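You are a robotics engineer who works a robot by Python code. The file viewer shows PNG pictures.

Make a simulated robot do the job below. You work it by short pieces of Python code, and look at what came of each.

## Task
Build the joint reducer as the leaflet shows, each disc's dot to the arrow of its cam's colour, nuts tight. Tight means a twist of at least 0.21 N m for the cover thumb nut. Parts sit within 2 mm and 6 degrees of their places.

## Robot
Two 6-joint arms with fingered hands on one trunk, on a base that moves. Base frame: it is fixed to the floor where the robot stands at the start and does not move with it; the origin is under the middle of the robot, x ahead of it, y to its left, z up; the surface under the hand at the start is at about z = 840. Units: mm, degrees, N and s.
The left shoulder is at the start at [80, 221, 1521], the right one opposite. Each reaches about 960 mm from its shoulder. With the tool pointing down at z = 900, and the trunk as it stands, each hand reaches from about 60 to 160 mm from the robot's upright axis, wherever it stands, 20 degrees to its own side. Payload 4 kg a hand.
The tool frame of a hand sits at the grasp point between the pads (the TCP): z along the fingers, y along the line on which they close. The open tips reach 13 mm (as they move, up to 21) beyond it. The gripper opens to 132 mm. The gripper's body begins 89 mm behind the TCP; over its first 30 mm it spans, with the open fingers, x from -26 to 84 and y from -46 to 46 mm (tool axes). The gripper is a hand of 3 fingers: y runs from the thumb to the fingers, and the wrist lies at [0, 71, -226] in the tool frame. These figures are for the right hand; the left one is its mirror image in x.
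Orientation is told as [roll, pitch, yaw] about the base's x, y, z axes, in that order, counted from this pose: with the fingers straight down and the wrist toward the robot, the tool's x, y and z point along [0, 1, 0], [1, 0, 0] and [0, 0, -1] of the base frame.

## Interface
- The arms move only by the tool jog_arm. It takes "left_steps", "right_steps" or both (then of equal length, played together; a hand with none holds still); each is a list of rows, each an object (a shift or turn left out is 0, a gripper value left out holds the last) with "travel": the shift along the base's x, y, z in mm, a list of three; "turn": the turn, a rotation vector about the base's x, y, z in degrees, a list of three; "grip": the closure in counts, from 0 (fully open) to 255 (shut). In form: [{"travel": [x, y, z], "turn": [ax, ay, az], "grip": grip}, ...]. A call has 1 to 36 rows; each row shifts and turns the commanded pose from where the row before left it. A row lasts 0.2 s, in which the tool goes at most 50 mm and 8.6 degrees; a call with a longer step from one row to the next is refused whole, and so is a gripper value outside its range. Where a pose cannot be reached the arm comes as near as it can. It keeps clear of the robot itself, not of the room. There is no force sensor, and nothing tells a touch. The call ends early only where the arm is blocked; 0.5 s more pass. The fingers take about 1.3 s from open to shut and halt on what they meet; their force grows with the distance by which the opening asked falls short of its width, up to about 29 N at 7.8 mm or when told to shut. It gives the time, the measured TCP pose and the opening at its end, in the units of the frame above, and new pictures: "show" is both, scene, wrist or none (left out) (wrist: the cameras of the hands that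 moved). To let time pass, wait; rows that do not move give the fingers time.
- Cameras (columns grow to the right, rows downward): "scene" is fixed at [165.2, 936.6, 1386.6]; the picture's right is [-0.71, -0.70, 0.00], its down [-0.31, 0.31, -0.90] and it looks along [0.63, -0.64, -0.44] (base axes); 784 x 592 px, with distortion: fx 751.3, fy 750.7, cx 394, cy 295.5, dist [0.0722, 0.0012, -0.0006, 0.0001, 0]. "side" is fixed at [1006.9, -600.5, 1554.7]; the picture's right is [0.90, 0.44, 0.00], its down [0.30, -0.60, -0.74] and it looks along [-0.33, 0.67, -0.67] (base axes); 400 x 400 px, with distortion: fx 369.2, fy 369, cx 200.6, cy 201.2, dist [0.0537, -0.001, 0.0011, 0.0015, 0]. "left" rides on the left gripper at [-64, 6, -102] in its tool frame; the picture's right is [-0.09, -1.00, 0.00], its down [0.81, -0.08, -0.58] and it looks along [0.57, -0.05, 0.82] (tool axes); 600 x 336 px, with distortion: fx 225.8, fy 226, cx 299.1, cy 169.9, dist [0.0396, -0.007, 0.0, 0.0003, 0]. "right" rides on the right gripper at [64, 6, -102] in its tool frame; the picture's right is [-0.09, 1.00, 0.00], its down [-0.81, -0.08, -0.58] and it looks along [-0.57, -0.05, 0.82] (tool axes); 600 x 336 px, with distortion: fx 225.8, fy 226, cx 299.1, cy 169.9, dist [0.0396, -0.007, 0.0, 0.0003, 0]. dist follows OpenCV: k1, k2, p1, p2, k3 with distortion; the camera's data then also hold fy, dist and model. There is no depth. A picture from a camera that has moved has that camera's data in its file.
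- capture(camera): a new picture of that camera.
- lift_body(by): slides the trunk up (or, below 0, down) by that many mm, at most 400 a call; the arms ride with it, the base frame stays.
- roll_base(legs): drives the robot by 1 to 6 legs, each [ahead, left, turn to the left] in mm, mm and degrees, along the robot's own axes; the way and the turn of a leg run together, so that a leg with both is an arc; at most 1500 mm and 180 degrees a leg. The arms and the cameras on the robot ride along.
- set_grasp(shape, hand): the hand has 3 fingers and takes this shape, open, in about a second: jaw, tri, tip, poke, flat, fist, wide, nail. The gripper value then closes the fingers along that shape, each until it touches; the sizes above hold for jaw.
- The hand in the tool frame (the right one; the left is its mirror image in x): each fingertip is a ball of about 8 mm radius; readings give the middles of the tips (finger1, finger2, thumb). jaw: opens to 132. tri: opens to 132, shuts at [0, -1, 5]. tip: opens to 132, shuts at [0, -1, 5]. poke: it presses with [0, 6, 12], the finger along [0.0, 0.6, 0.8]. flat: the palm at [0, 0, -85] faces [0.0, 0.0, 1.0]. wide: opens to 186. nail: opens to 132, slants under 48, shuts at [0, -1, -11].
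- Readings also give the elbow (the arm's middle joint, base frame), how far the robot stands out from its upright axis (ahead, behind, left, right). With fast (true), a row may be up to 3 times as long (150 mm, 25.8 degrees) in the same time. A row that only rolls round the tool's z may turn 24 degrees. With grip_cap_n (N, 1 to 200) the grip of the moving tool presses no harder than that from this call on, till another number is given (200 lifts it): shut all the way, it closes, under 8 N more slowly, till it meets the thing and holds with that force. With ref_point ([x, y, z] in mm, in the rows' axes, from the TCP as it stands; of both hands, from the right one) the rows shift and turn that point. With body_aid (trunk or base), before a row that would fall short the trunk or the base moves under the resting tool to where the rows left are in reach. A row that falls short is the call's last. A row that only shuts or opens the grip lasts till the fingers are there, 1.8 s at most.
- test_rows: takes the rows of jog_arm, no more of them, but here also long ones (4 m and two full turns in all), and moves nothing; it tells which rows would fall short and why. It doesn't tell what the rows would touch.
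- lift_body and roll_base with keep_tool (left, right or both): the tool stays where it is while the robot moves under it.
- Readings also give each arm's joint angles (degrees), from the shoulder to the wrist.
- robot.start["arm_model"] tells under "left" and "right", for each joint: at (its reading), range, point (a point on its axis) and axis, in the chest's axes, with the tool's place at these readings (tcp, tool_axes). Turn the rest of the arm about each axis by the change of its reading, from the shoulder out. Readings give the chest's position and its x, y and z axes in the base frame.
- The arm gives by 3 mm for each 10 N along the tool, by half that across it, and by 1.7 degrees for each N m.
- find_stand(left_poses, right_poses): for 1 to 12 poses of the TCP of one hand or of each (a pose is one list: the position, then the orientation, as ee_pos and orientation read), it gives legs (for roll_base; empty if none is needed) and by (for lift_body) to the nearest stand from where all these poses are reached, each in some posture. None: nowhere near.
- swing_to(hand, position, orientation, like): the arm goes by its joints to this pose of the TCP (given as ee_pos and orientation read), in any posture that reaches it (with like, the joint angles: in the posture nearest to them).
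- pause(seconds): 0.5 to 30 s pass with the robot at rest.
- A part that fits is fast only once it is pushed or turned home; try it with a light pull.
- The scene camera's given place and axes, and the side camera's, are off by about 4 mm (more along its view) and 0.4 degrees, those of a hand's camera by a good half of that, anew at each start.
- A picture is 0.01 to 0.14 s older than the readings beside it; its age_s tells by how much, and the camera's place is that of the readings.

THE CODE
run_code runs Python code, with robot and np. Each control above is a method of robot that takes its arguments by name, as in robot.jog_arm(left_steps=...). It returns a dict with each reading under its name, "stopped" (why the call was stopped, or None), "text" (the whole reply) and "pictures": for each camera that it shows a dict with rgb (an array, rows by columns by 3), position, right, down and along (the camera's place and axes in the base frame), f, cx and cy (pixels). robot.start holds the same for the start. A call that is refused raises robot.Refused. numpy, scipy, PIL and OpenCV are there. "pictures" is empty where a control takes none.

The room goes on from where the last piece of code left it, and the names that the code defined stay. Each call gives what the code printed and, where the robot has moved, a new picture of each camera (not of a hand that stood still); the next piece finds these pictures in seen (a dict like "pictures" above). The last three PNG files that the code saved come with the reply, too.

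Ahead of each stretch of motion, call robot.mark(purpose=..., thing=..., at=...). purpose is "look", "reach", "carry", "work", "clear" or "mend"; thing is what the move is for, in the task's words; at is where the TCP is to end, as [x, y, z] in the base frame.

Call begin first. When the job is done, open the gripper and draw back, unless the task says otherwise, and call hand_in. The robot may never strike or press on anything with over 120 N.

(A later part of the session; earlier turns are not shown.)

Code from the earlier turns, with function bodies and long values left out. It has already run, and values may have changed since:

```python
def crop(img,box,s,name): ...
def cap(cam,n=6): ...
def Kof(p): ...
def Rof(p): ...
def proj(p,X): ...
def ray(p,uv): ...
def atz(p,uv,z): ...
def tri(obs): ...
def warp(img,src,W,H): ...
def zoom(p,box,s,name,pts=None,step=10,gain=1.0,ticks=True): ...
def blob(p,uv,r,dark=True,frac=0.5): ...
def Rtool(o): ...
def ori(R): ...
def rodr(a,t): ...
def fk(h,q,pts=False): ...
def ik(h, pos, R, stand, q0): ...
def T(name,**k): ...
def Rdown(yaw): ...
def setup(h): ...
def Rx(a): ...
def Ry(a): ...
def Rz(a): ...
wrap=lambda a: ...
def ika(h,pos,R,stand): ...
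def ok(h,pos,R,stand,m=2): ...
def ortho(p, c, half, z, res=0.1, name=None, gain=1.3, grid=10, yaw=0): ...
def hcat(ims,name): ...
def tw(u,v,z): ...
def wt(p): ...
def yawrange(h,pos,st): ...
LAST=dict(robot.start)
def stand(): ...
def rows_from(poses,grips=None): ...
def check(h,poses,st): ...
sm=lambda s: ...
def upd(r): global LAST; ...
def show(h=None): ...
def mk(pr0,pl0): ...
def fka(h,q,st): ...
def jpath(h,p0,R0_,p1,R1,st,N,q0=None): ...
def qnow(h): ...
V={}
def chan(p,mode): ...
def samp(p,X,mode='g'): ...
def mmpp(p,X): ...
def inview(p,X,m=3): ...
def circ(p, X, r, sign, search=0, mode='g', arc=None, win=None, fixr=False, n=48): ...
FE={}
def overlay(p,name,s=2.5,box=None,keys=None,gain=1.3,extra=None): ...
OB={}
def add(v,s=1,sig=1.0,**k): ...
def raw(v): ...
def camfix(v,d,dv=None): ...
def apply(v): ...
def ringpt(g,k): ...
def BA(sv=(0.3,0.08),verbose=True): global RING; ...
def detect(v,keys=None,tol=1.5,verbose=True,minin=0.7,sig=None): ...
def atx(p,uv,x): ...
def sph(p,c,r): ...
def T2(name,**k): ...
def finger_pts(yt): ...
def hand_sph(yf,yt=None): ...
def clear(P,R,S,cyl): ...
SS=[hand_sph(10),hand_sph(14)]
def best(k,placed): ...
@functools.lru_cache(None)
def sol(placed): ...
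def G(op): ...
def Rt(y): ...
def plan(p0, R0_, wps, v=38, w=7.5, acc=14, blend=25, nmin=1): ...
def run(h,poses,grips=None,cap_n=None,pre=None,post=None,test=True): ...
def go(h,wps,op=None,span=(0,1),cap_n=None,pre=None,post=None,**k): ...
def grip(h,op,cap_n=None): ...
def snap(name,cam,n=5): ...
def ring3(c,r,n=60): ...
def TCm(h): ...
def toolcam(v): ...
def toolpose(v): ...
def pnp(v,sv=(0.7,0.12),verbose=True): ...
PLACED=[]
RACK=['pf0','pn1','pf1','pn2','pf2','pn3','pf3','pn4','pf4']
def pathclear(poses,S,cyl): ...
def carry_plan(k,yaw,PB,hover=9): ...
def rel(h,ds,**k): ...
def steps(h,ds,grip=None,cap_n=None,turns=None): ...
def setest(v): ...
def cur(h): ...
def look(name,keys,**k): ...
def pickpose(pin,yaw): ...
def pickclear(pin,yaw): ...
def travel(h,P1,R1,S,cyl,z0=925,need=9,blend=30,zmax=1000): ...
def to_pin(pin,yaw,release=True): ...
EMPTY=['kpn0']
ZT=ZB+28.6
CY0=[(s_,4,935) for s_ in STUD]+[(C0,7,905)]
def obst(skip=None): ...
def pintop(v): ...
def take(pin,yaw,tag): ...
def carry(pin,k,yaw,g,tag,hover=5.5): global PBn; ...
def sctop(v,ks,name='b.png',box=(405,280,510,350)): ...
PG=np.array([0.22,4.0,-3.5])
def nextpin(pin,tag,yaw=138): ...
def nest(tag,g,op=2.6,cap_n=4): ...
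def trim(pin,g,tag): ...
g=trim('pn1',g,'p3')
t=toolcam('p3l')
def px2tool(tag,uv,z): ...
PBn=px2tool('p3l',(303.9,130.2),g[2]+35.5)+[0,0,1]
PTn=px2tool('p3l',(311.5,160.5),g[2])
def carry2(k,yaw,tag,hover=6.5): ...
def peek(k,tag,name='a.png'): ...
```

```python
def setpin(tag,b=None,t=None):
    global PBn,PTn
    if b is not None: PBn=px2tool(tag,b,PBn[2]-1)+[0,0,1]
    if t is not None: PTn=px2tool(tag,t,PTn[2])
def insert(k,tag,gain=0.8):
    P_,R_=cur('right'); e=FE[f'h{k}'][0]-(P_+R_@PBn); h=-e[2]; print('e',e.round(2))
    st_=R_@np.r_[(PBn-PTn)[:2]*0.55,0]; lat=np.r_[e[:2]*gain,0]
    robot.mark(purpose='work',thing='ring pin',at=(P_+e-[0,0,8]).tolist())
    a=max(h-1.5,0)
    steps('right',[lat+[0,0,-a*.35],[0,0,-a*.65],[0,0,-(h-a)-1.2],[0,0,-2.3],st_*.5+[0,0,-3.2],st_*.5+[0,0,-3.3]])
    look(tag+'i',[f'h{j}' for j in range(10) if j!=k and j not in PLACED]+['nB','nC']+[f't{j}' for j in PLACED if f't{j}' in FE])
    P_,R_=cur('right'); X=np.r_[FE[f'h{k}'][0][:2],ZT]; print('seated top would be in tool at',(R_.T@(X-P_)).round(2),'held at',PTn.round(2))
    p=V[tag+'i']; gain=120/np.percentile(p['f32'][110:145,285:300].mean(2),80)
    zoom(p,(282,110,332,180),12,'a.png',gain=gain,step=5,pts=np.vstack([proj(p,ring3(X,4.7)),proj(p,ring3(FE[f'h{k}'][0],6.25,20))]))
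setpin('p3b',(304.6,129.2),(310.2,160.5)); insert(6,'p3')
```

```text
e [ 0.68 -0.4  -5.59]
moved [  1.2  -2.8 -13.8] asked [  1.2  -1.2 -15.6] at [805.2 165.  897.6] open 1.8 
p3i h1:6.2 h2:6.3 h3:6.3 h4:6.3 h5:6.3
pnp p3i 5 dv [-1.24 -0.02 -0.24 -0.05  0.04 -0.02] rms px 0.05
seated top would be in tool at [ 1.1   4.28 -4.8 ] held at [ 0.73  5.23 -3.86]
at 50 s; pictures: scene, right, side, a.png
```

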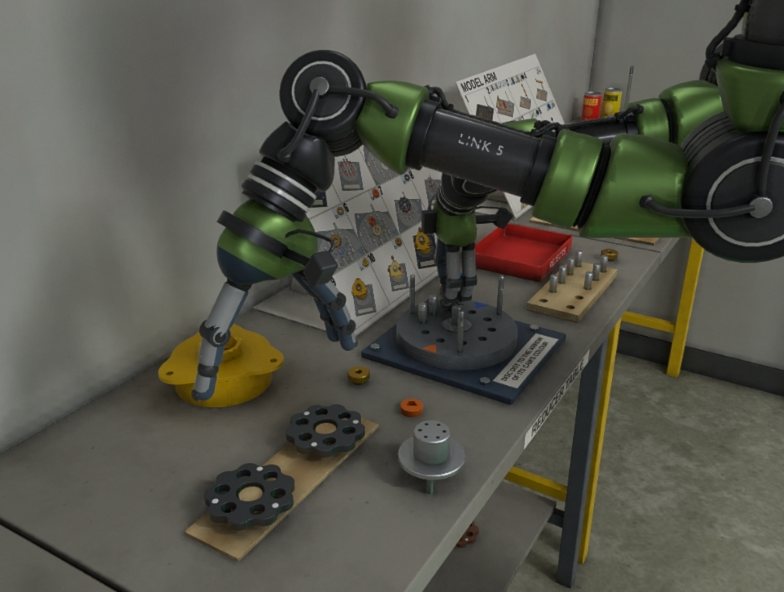

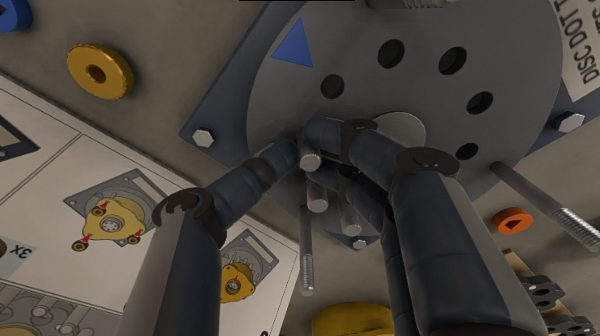

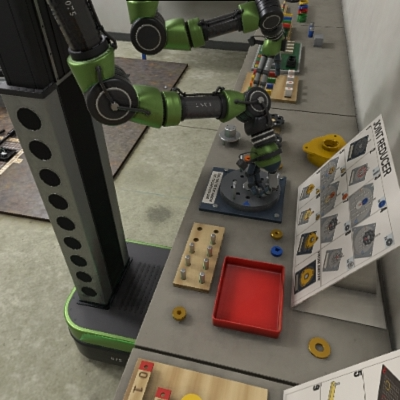

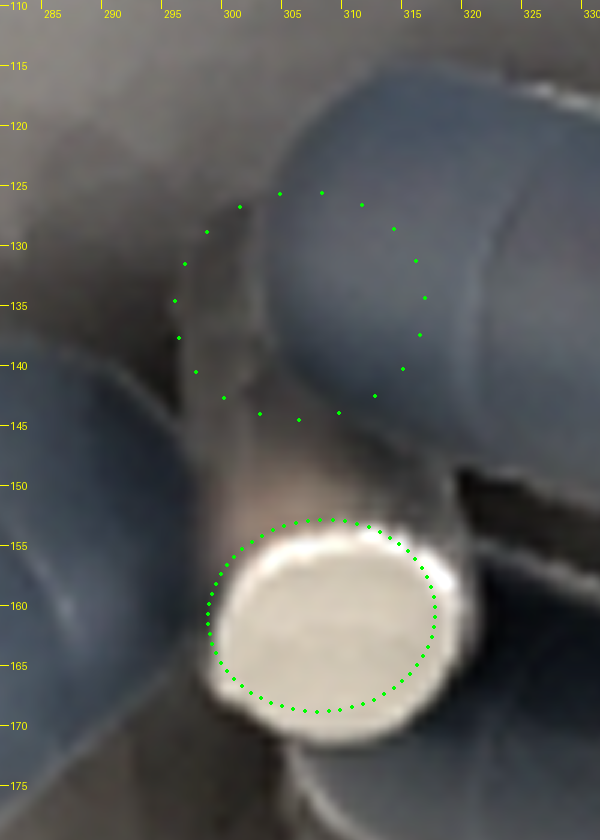

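```python
PLACED.append(6); PG=np.array([0.5,4.6,-3.5])
def fetch(pin,k,yaw,tag,pyaw=138):
    global PBn,PTn,g
    g=nextpin(pin,tag,pyaw)
    if np.linalg.norm((g-PG)[:2])>1.1: g=trim(pin,g,tag)
    if np.linalg.norm((g-PG)[:2])>1.3: print('still off'); return
    nest(tag,g); import shutil; shutil.copy('a.png','c.png')
    f=np.array(LAST['right_fingertips'])
    if not(6<f[0,1]<13 and 6<f[1,1]<13 and f[2,1]<-7.5): print('odd grip'); return
    RACK.remove(pin); EMPTY.append('k'+pin)
    PBn=np.array([g[0]+0.4,g[1]-1.1,g[2]+36.5]); PTn=np.array([0.7,5.3,g[2]])
    return carry2(k,yaw,tag)
e=fetch('pf1',5,126,'p4')
```

```text
travel z 945 clear 15.5 2.0 rows 10 ...........
right at [755.  -30.9 900.2] err [-1.66 -0.98  2.69] rot [ 0.09 -0.05 -0.1 ] open 13.5 chest 1580.1 t 53.5
p4h pn2:4.8 pf2:4.5 pf3:4.6 kpn0:6.8 kpn1:6.8
pnp p4h 5 dv [ 0.3   1.09  0.32 -0.02  0.02  0.08] rms px 0.35
right at [755.5 -30.9 878.7] err [-1.16 -0.98  0.69] rot [0.05 0.09 0.  ] open 13.5 chest 1580.1 t 54.6
p4a pf2:4.6 pf3:4.6 kpn0:6.7 kpn1:6.8
pnp p4a 4 dv [-0.1  -0.29  1.13 -0.04 -0.01 -0.02] rms px 0.28
pin top in tool [ 0.36  5.05 -3.08] wanted [ 0.5  4.6 -3.5]
right opening 3.6 [[11.5, 10.1, 5.4], [-11.8, 9.3, 5.3], [0.3, -9.5, 4.8]] [755.6, -31.2, 879.2] None
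travel z 955 clear 9.7 6.5 rows 10 ...........
right at [776.  149.5 911.1] err [-2.15 -0.07 -1.97] rot [ 0.13  0.15 -0.1 ] open 3.8 chest 1580.1 t 58.1
p4b h2:6.3 h3:6.4
pnp p4b 2 dv [-0.76  0.5  -0.21  0.    0.04  0.02] rms px 0.11
to hole [ 0.52  0.17 -6.04] in tool [-0.48 -0.31  6.04] ori [ 7.0000e-02 -2.7000e-01  1.3953e+02] [[12.8, 8.9, 5.4], [-11.6, 8.1, 5.8], [0.0, -8.7, 3.1]]
model bottom px [[305.6 129.7]] top px [[310.3 159.7]]
at 58 s; pictures: scene, right, side, b.png, c.png, a.png
```

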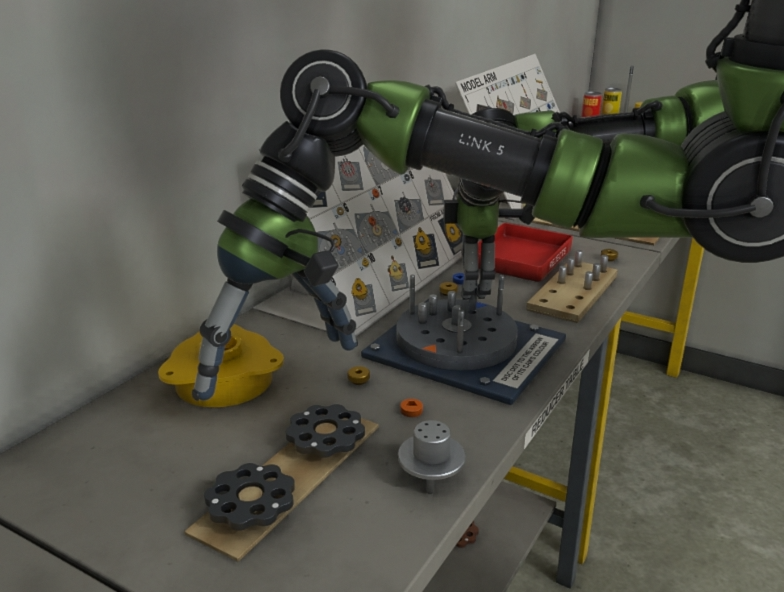

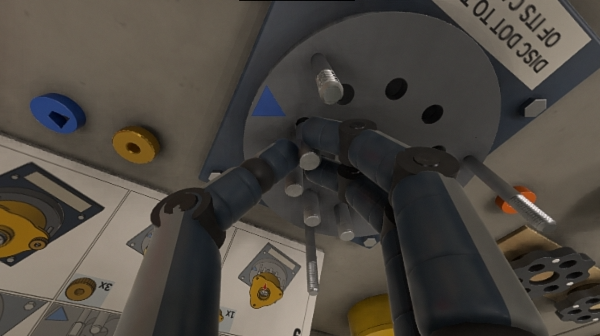

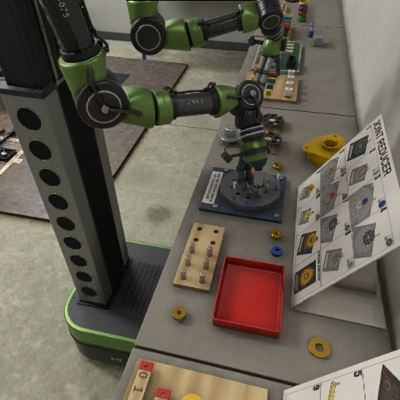

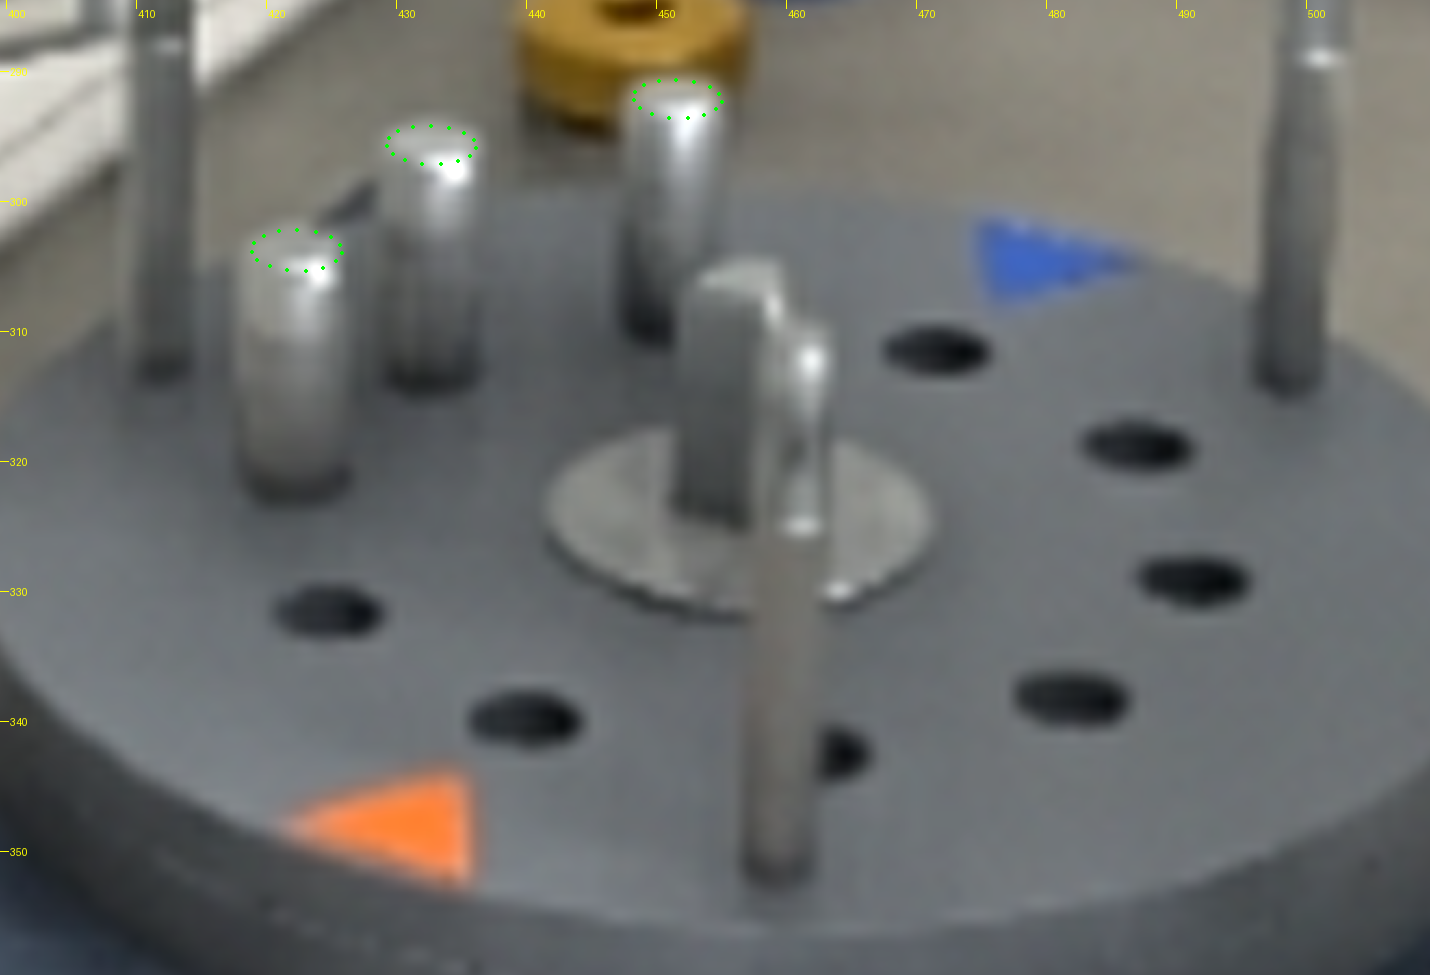

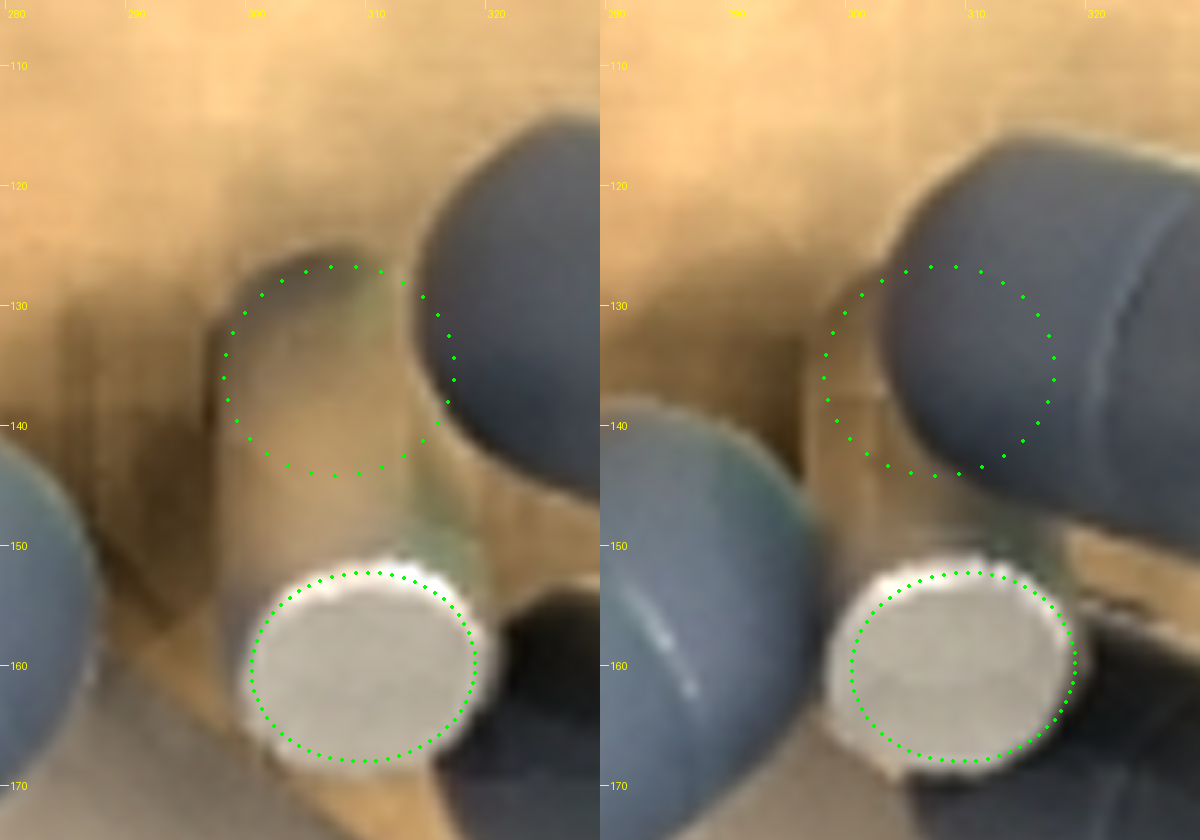

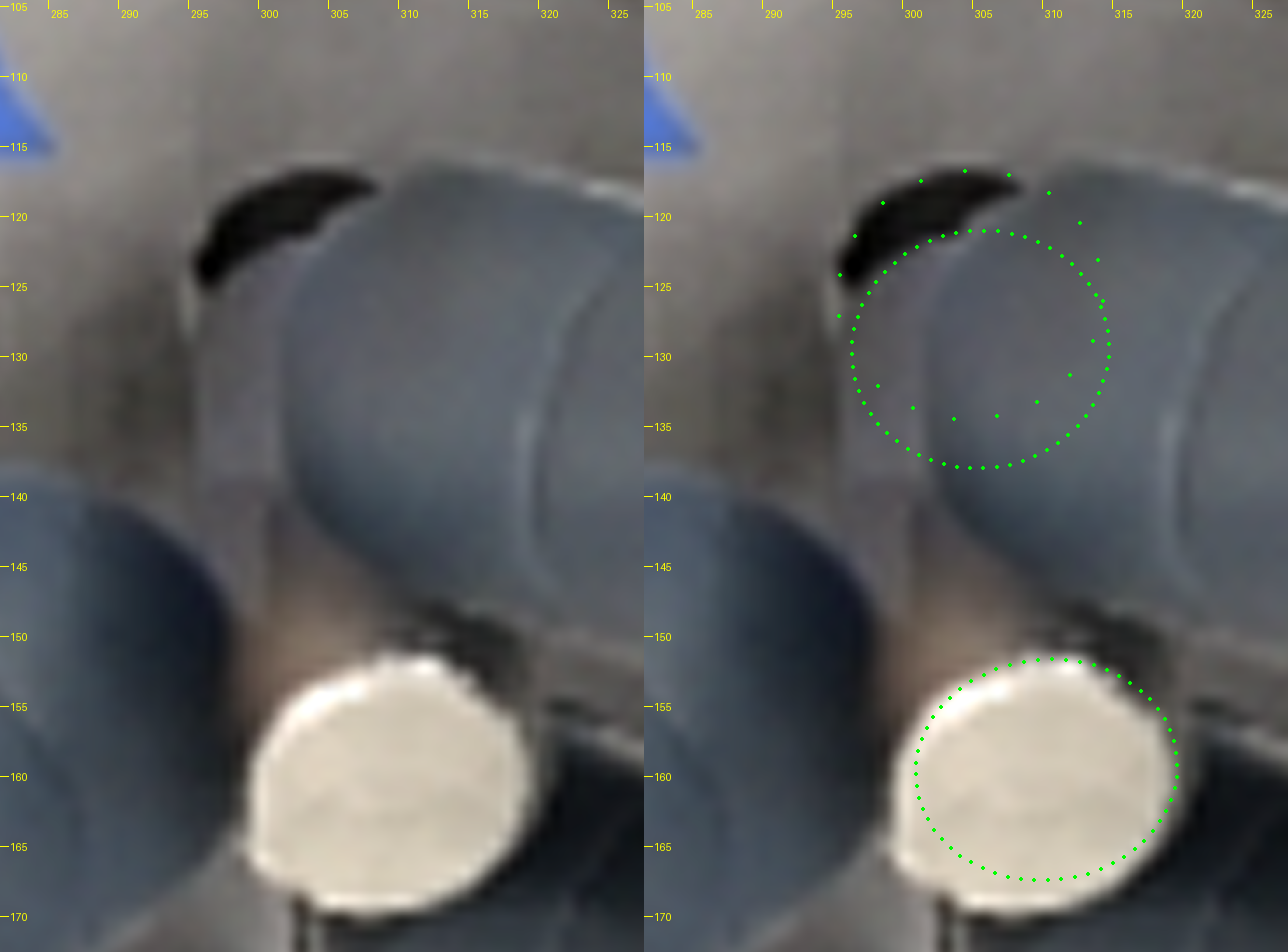

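```python
for j in range(10): FE[f't{j}']=[np.r_[FE[f'h{j}'][0][:2],ZT],4.8,1]
setpin('p4b',(304.7,130.0),(309,160.5)); insert(5,'p4')
```

```text
e [-0.    0.42 -6.04]
moved [ -0.3   0.2 -13.9] asked [  0.4  -0.2 -16. ] at [777.5 149.5 898.7] open 3.6 
p4i h2:6.3 h3:6.3 t6:5.6
pnp p4i 3 dv [-0.84 -0.21 -0.49 -0.04  0.03  0.03] rms px 0.06
seated top would be in tool at [ 0.85  4.21 -4.75] held at [ 0.3   4.63 -3.08]
at 60 s; pictures: scene, right, side, a.png
```

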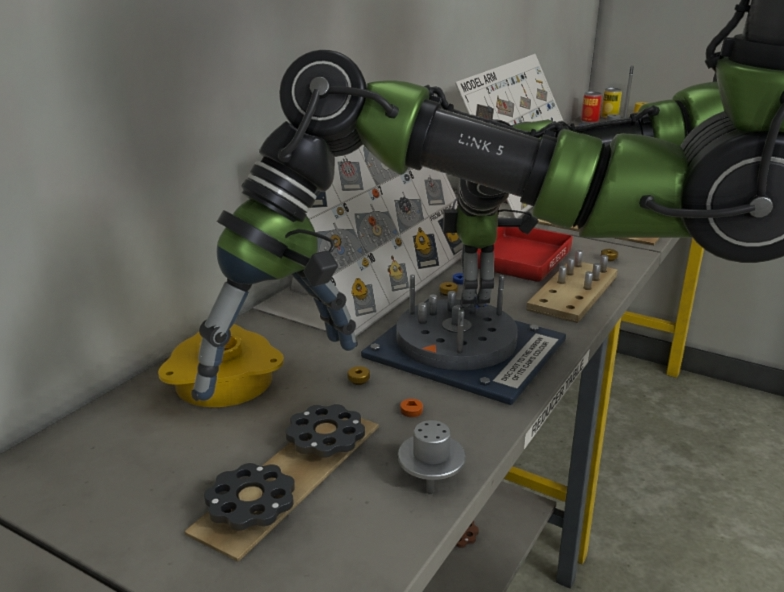

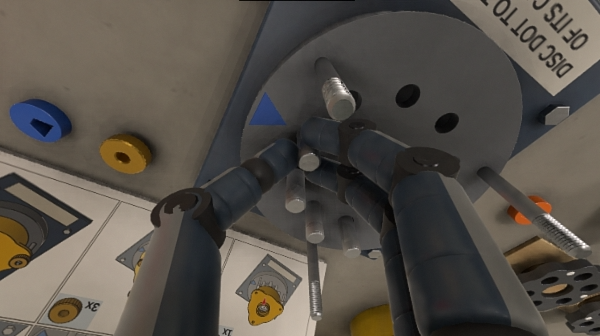

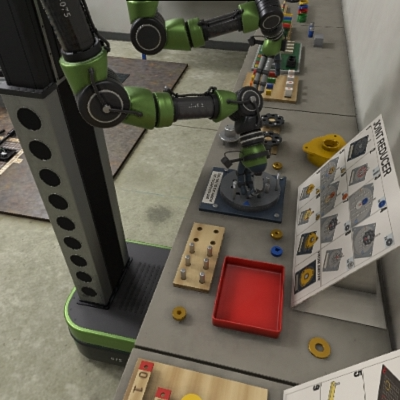

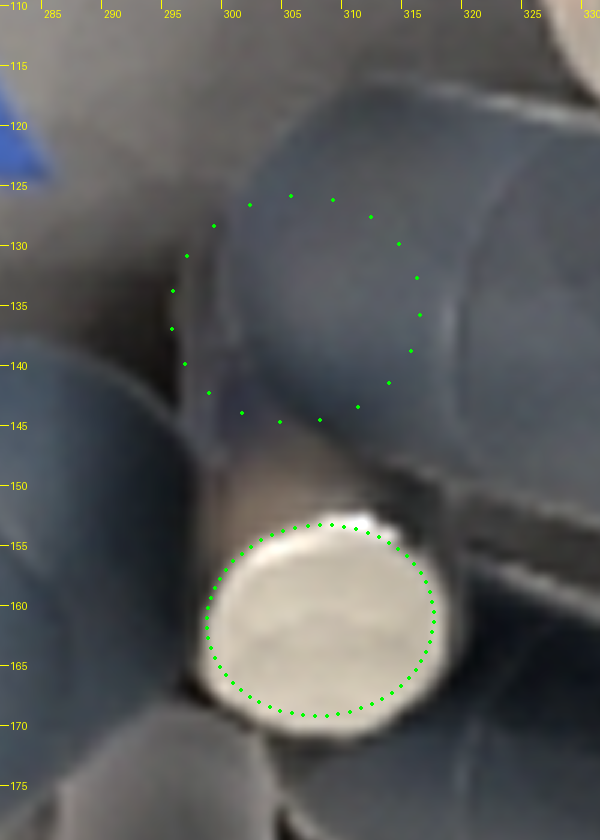

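```python
PLACED.append(5)
def nextpin(pin,tag,yaw=138):
    to_pin(pin,yaw)
    look(tag+'h',[k for k in RACK if k!=pin]+EMPTY+['nB','nA'])
    return take(pin,yaw,tag)
def fetch(pin,k,yaw,tag,pyaw=138):
    global PBn,PTn,g
    g=nextpin(pin,tag,pyaw)
    if np.linalg.norm((g-PG)[:2])>1.1: g=trim(pin,g,tag)
    if np.linalg.norm((g-PG)[:2])>1.3: print('still off'); return
    nest(tag,g)
    f=np.array(LAST['right_fingertips'])
    if not(6<f[0,1]<13 and 6<f[1,1]<13 and f[2,1]<-7.5): print('odd grip'); return
    RACK.remove(pin); EMPTY.append('k'+pin)
    PBn=np.array([g[0]+0.4,g[1]-1.4,g[2]+36.5]); PTn=np.array([0.5,5.0,g[2]])
    return carry2(k,yaw,tag)
e=fetch('pn2',4,120,'p5')
```

```text
travel z 960 clear 9.0 2.2 rows 12 .............
right at [722.2 -79.3 898.7] err [-0.9  -0.4   1.19] rot [-0.1  -0.18 -0.3 ] open 14.1 chest 1580.0 t 63.6
p5h pn3:4.5 pf3:5.2 pn4:4.6 pf4:5.1 kpf0:6.7 kpf1:6.8 nB:4.2
pnp p5h 7 dv [-0.16 -0.55 -0.84  0.01  0.04 -0.09] rms px 0.19
right at [722.5 -81.4 879.3] err [-0.6  -2.5   1.29] rot [-0.1  -0.18  0.2 ] open 14.1 chest 1580.0 t 64.6
p5a pn3:4.6 pf3:5.2 pn4:4.6 pf4:5.1 kpf0:6.8 kpf1:6.8
pnp p5a 6 dv [ 0.45  0.77 -0.94  0.07  0.09  0.02] rms px 0.22
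pin top in tool [-0.23  5.71 -2.93] wanted [ 0.5  4.6 -3.5]
moved [-3.   0.2 -1.3] asked [-0.6  1.2 -0. ] at [720.7 -79.9 876.8] open 14.1 
p5a pf2:5.0 pn3:4.5 pf3:5.1 pn4:4.5 pf4:5.0 kpf0:6.6 kpf1:6.7
pnp p5a 7 dv [ 0.46 -0.78  1.21  0.06  0.05 -0.01] rms px 0.21
pin top in tool [ 0.01  4.42 -3.57]
right opening 3.3 [[12.2, 10.4, 4.7], [-11.5, 9.7, 5.7], [-0.3, -10.3, 4.4]] [720.6, -79.8, 876.8] None
travel z 980 clear 8.0 5.8 rows 13 ..............
right at [744.9 153.1 913.3] err [-1.38  0.96  0.72] rot [-0.   -0.14  0.1 ] open 0.9 chest 1580.1 t 69.3
p5b nB:4.7 t8:5.4
pnp p5b 2 dv [-0.73 -0.21 -0.33 -0.07  0.04  0.03] rms px 0.09
to hole [ 1.03 -0.34 -7.81] in tool [-0.51 -0.94  7.81] ori [-1.0000e-02  1.1000e-01  1.3367e+02] [[12.2, 10.4, 4.7], [-11.9, 9.3, 5.8], [-0.3, -10.3, 4.4]]
model bottom px [[304.2 130.7]] top px [[309.8 160.6]]
at 69 s; pictures: scene, right, side, a.png
```

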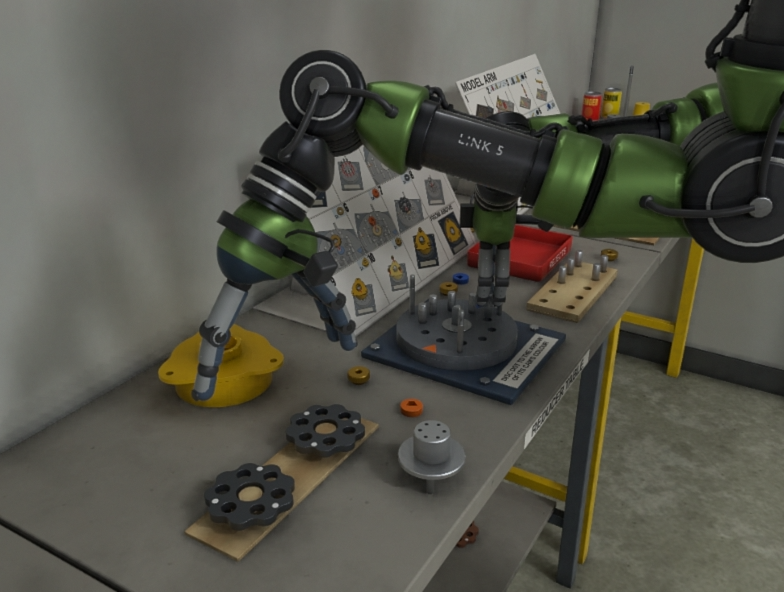

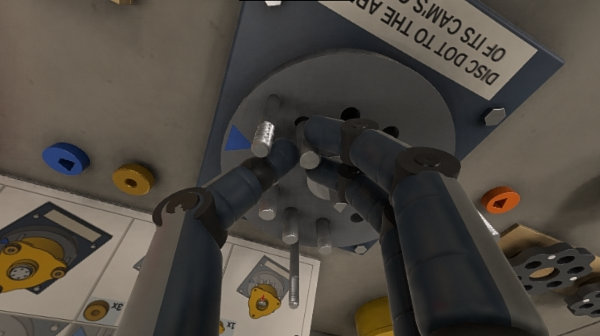

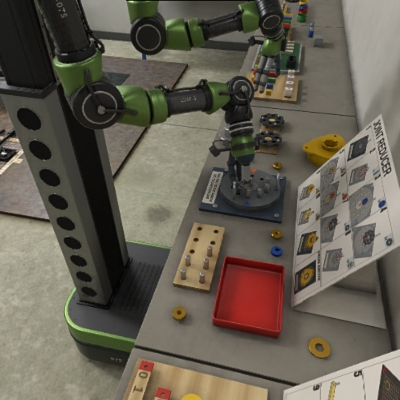

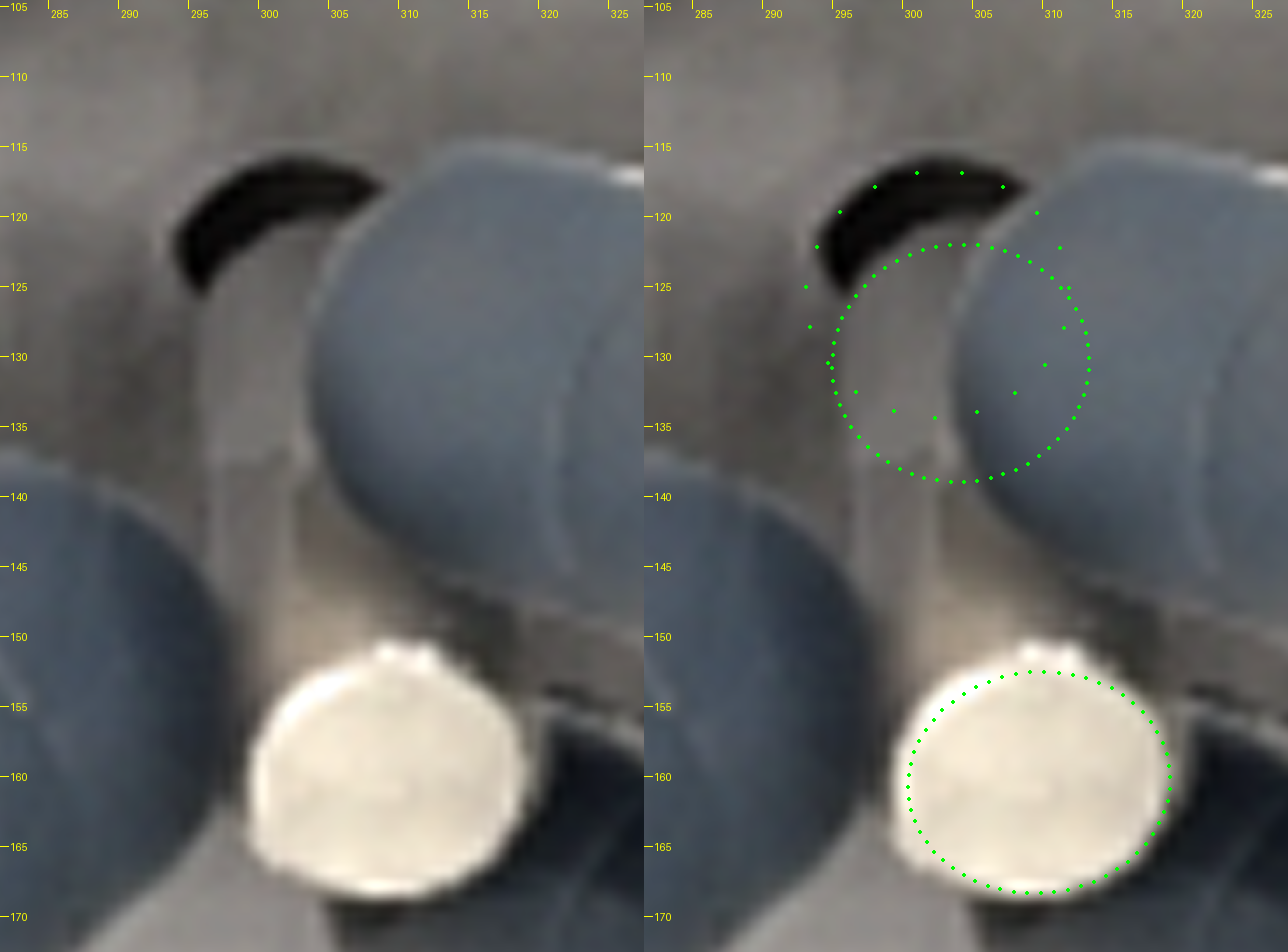

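```python
def rimfit(tag,k):
    p=V[tag]; yw=ori(toolpose(tag)[1])[2]
    Y,r,rms,inl,con=circ(p,FE[f'h{k}'][0],6.27,-1,arc=(yw+68,yw+152),fixr=True,win=1.3,n=24)
    print('rim',(Y-FE[f'h{k}'][0]).round(2),rms.__round__(2),inl,round(con))
    if inl>.8 and con>12: OB[(tag,f'h{k}')]=(proj(p,Y)[0],0.2); pnp(tag); setest(tag)
_look2=look
def peek(k,tag,name='a.png'):
    look(tag,[f'h{j}' for j in range(10) if j!=k and j not in PLACED]+['nB','nC']+[f't{j}' for j in PLACED]); rimfit(tag,k)
    P_,R_=cur('right'); e=FE[f'h{k}'][0]-(P_+R_@PBn); print('to hole in tool',(R_.T@e).round(2),'ori',ori(R_).round(2),LAST['right_fingertips'])
    p=V[tag]; gain=120/np.percentile(p['f32'][110:145,285:300].mean(2),80); t=toolcam(tag)
    zoom(p,(285,108,325,173),14,name,gain=gain,step=5,pts=np.vstack([proj(t,ring3(PBn-[0,0,1],5.8,30)),proj(p,ring3(FE[f'h{k}'][0],6.25,20)),proj(t,ring3(PTn,4.7,30))]))
    print('model bottom px',proj(t,PBn-[0,0,1]).round(1),'top px',proj(t,PTn).round(1)); return e
rimfit('p5b',4)
setpin('p5b',(304.7,128.8),(309.2,160.2)); insert(4,'p5')
```

```text
rim [-0.62 -0.2   0.  ] 0.07 1.0 41
pnp p5b 3 dv [-0.17  0.08 -0.49 -0.09  0.05 -0.01] rms px 0.28
e [ 1.68 -0.01 -7.62]
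moved [  1.6  -1.5 -18. ] asked [  1.5  -0.8 -17.6] at [747.4 151.3 895.7] open 0.8 
p5i h9:6.2
pnp p5i 1 dv [-0.1   0.11  0.05  0.01  0.    0.01] rms px 0.01
seated top would be in tool at [ 0.41  4.31 -5.9 ] held at [ 0.78  4.74 -3.57]
at 71 s; pictures: scene, right, side, a.png
```

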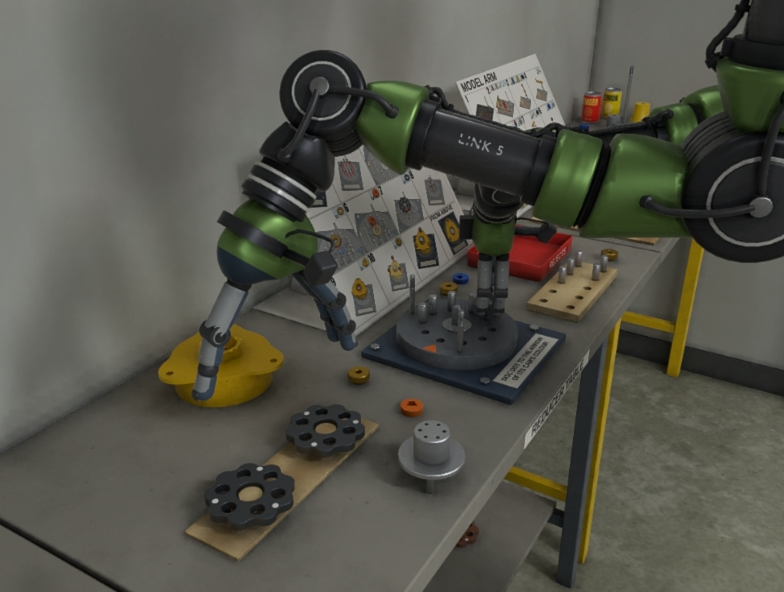

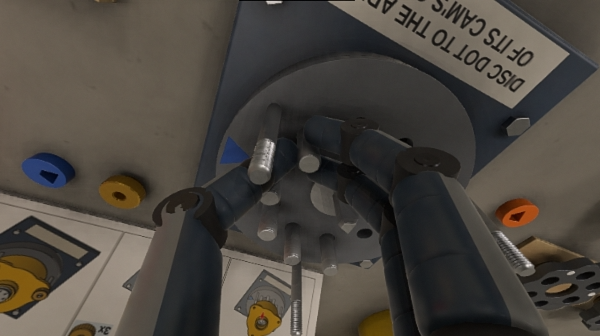

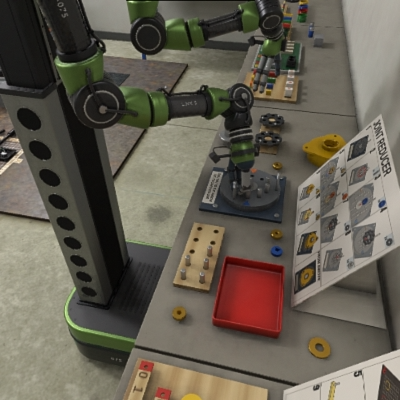

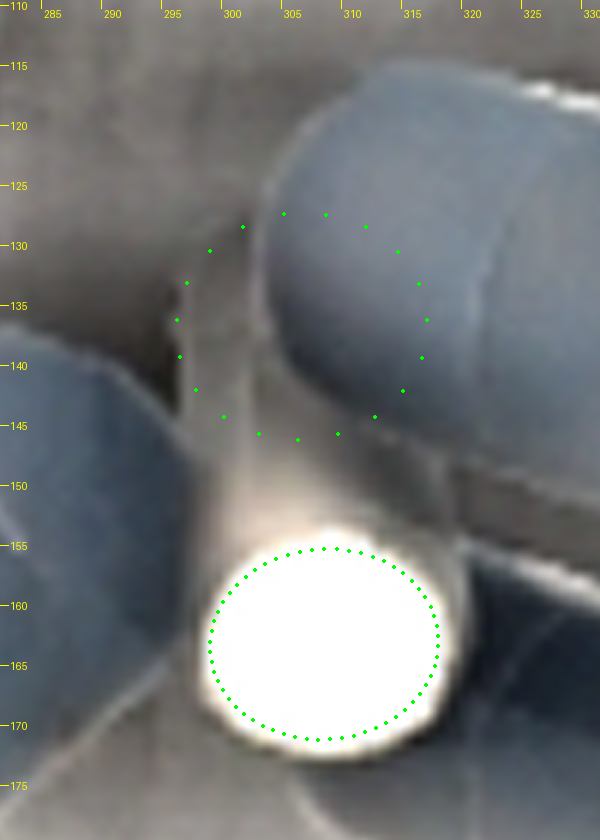

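```python
PLACED.append(4)
for y in (200,204,208,212):
    R=Rt(y); P=np.r_[FE['h1'][0][:2],897]-R@np.array([1,4,0]); print(y,ika('right',P,R,stand())[0].round(0),ika('right',P+[0,0,80],R,stand())[0].round(0),min(clear(P+[0,0,dz],R,S_,CY0) for S_ in SS for dz in(0,10,25)).round(1))
e=fetch('pf2',1,207,'p6')
```

```text
200 [ -42.   -2.   84.  -20.  -46. -149.] [ -42.   -3.   99.  -17.  -59. -154.] 1.7
204 [ -41.   -2.   85.  -16.  -45. -155.] [ -41.   -4.  100.  -13.  -58. -159.] 2.6
208 [ -41.   -2.   85.  -12.  -44. -161.] [ -41.   -4.  100.  -10.  -57. -165.] 3.5
212 [ -40.   -2.   85.   -8.  -43. -168.] [ -40.   -4.  100.   -6.  -57. -170.] 4.4
travel z 980 clear 13.8 2.4 rows 12 .............
right at [764.1 -67.2 896.2] err [-1.86  1.5  -1.32] rot [-0.04  0.14 -0.2 ] open 14.1 chest 1579.9 t 74.9
p6h pf3:4.8 pf4:4.5 kpn1:6.8 kpn2:6.8
pnp p6h 4 dv [ 0.91  1.14  0.9   0.05 -0.02  0.14] rms px 0.26
right at [764.8 -70.2 878.3] err [-1.16 -1.5   0.28] rot [-0.13  0.18 -0.3 ] open 14.1 chest 1579.9 t 75.8
p6a pf3:4.6 pf4:4.7 kpn1:6.8 kpn2:6.8
pnp p6a 4 dv [ 0.13  0.59 -0.23 -0.03 -0.04  0.05] rms px 0.16
pin top in tool [ 0.59  5.12 -2.2 ] wanted [ 0.5  4.6 -3.5]
right opening 3.5 [[11.7, 9.3, 4.4], [-12.1, 8.6, 4.3], [0.3, -9.4, 4.0]] [764.3, -70.3, 878.2] None
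travel z 980 clear 10.7 2.8 rows 16 .................
right at [725.9 234.  912.8] err [-1.54 -1.79 -1.15] rot [0.36 0.04 0.  ] open 4.3 chest 1578.7 t 80.8
p6b h0:6.4 h2:6.4 h3:6.4 h9:6.4 nC:4.4 t8:5.2
pnp p6b 6 dv [-0.08  0.73 -1.01  0.06 -0.17  0.16] rms px 0.46
rim [-0.03 -0.09  0.  ] 0.04 1.0 24
pnp p6b 7 dv [-0.04  0.75 -0.99  0.06 -0.16  0.16] rms px 0.43
to hole in tool [ 0.58 -1.6   4.68] ori [  -0.27    0.26 -139.68] [[11.9, 8.5, 4.3], [-12.1, 8.6, 4.3], [0.0, -9.2, 2.8]]
model bottom px [[305.1 128.8]] top px [[309.6 159.2]]
at 81 s; pictures: scene, right, side, a.png
```

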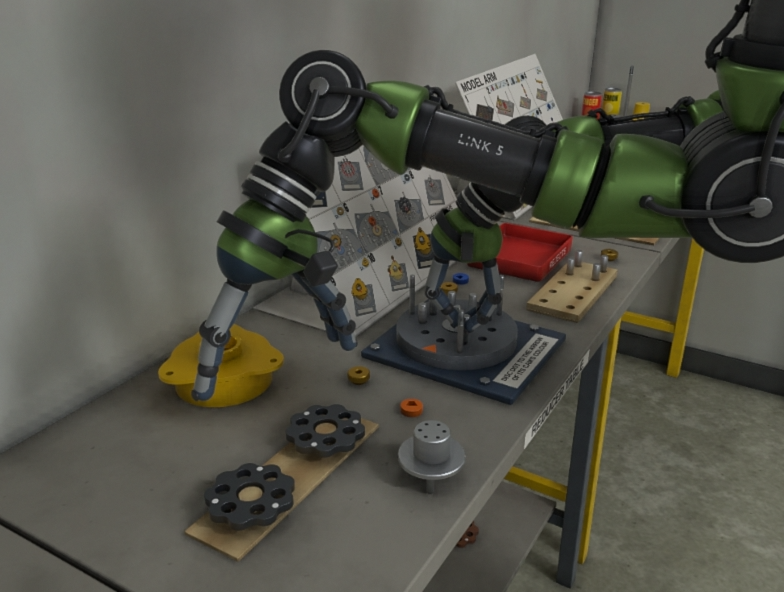

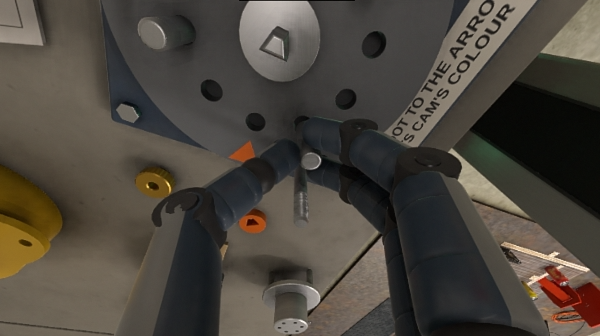

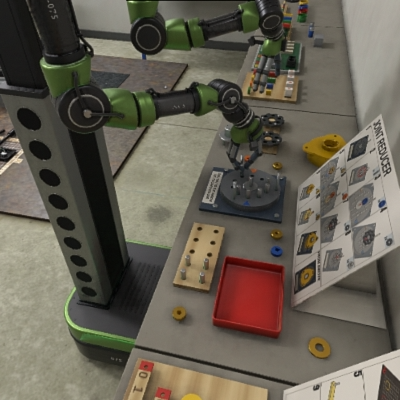

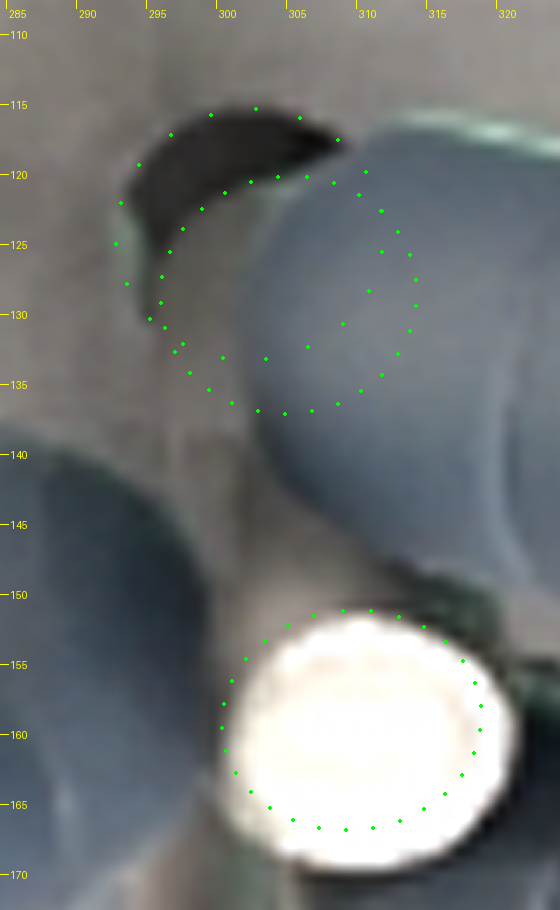

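```python
setpin('p6b',(305.0,128.8),(311,161)); insert(1,'p6')
```

```text
e [ 1.52  0.59 -4.67]
moved [  3.9   1.6 -13.3] asked [  2.6   0.5 -14.7] at [729.7 236.5 898.8] open 4.3 
p6i h0:6.3 h2:6.3 h3:6.3 h9:6.3 nC:4.4 t8:5.2
pnp p6i 6 dv [-1.13 -0.17 -0.35  0.07 -0.1   0.09] rms px 0.46
seated top would be in tool at [ 0.97  5.69 -3.51] held at [-0.67  5.62 -2.2 ]
at 82 s; pictures: scene, right, side, a.png
```

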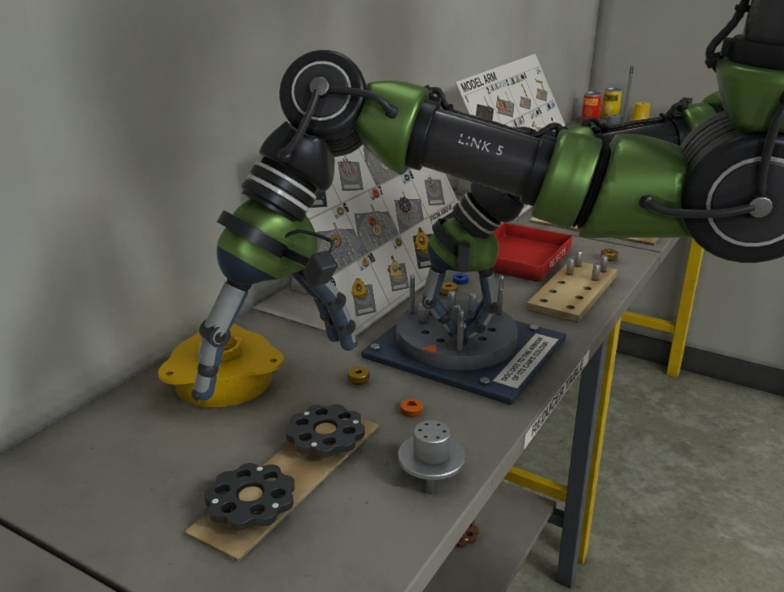

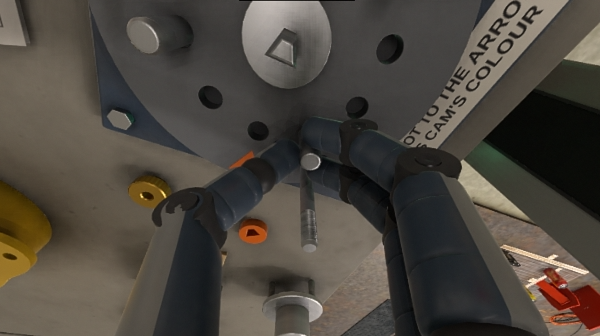

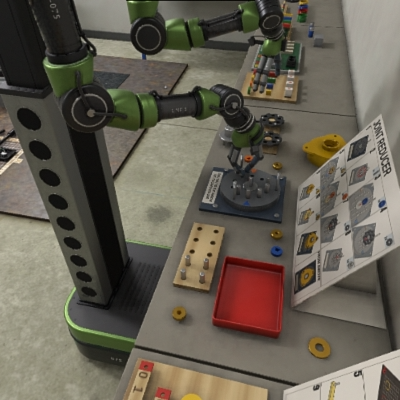

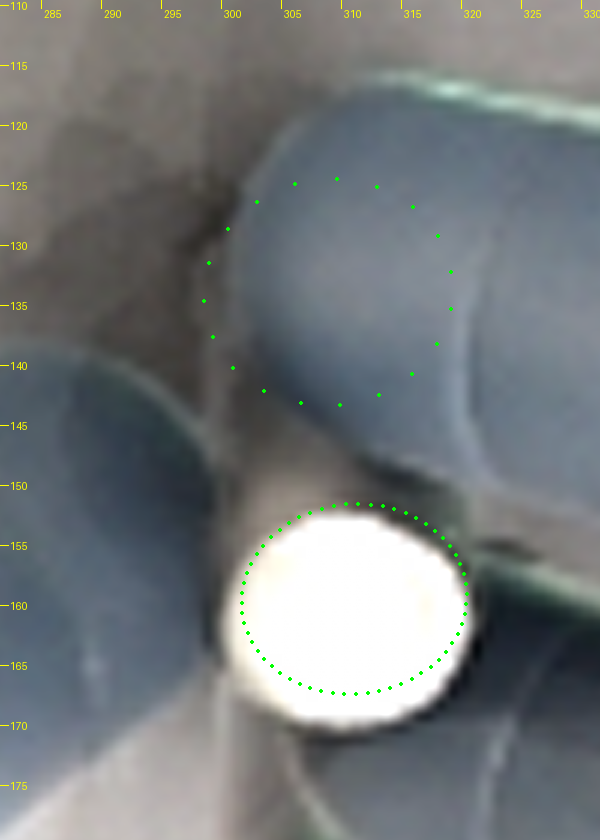

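```python
PLACED.append(1)
e=fetch('pn3',2,136,'p7')
```

```text
travel z 960 clear 10.3 1.1 rows 15 ................
right at [ 732.9 -118.7  899.5] err [ 0.45 -1.    2.01] rot [-0.09  0.05  0.  ] open 15.0 chest 1580.0 t 86.8
p7h pn4:4.5 pf4:5.0 kpf0:6.7 kpf1:6.8 kpf2:6.8 nB:4.4
pnp p7h 6 dv [ 0.3   0.55 -0.4  -0.    0.03 -0.  ] rms px 0.12
right at [ 731.7 -119.   877.5] err [-0.75 -1.3  -0.49] rot [-0.09  0.05  0.  ] open 15.0 chest 1580.0 t 87.8
p7a pf3:5.3 pn4:4.6 pf4:5.2 kpf0:6.7 kpf1:6.8 kpf2:6.8
pnp p7a 6 dv [ 0.3   0.29 -1.28  0.04  0.07 -0.01] rms px 0.17
pin top in tool [ 0.41  4.92 -4.03] wanted [ 0.5  4.6 -3.5]
right opening 4.4 [[11.9, 9.3, 4.7], [-12.0, 8.8, 5.4], [0.3, -10.1, 3.1]] [731.4, -119.0, 877.6] None
travel z 955 clear 9.1 4.9 rows 14 ...............
right at [715.1 201.2 911.8] err [-1.72 -1.86 -0.33] rot [-0.19 -0.12  0.1 ] open 3.8 chest 1578.1 t 92.2
p7b h0:6.2 h3:6.3 h9:6.1 nC:4.0 t5:5.0 t4:5.0 t1:5.3
pnp p7b 7 dv [-0.88 -0.94 -0.16  0.21 -0.04  0.04] rms px 0.22
rim [-0.2  -0.01  0.  ] 0.04 0.9166666666666666 38
pnp p7b 8 dv [-0.79 -0.96 -0.25  0.23 -0.04  0.05] rms px 0.22
to hole in tool [-0.67  0.67  5.82] ori [-1.700e-01  1.200e-01  1.494e+02] [[11.5, 8.0, 4.2], [-12.0, 8.8, 5.4], [0.3, -10.1, 3.1]]
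model bottom px [[304.9 130.3]] top px [[309.8 161.1]]
at 92 s; pictures: scene, right, side, a.png
```

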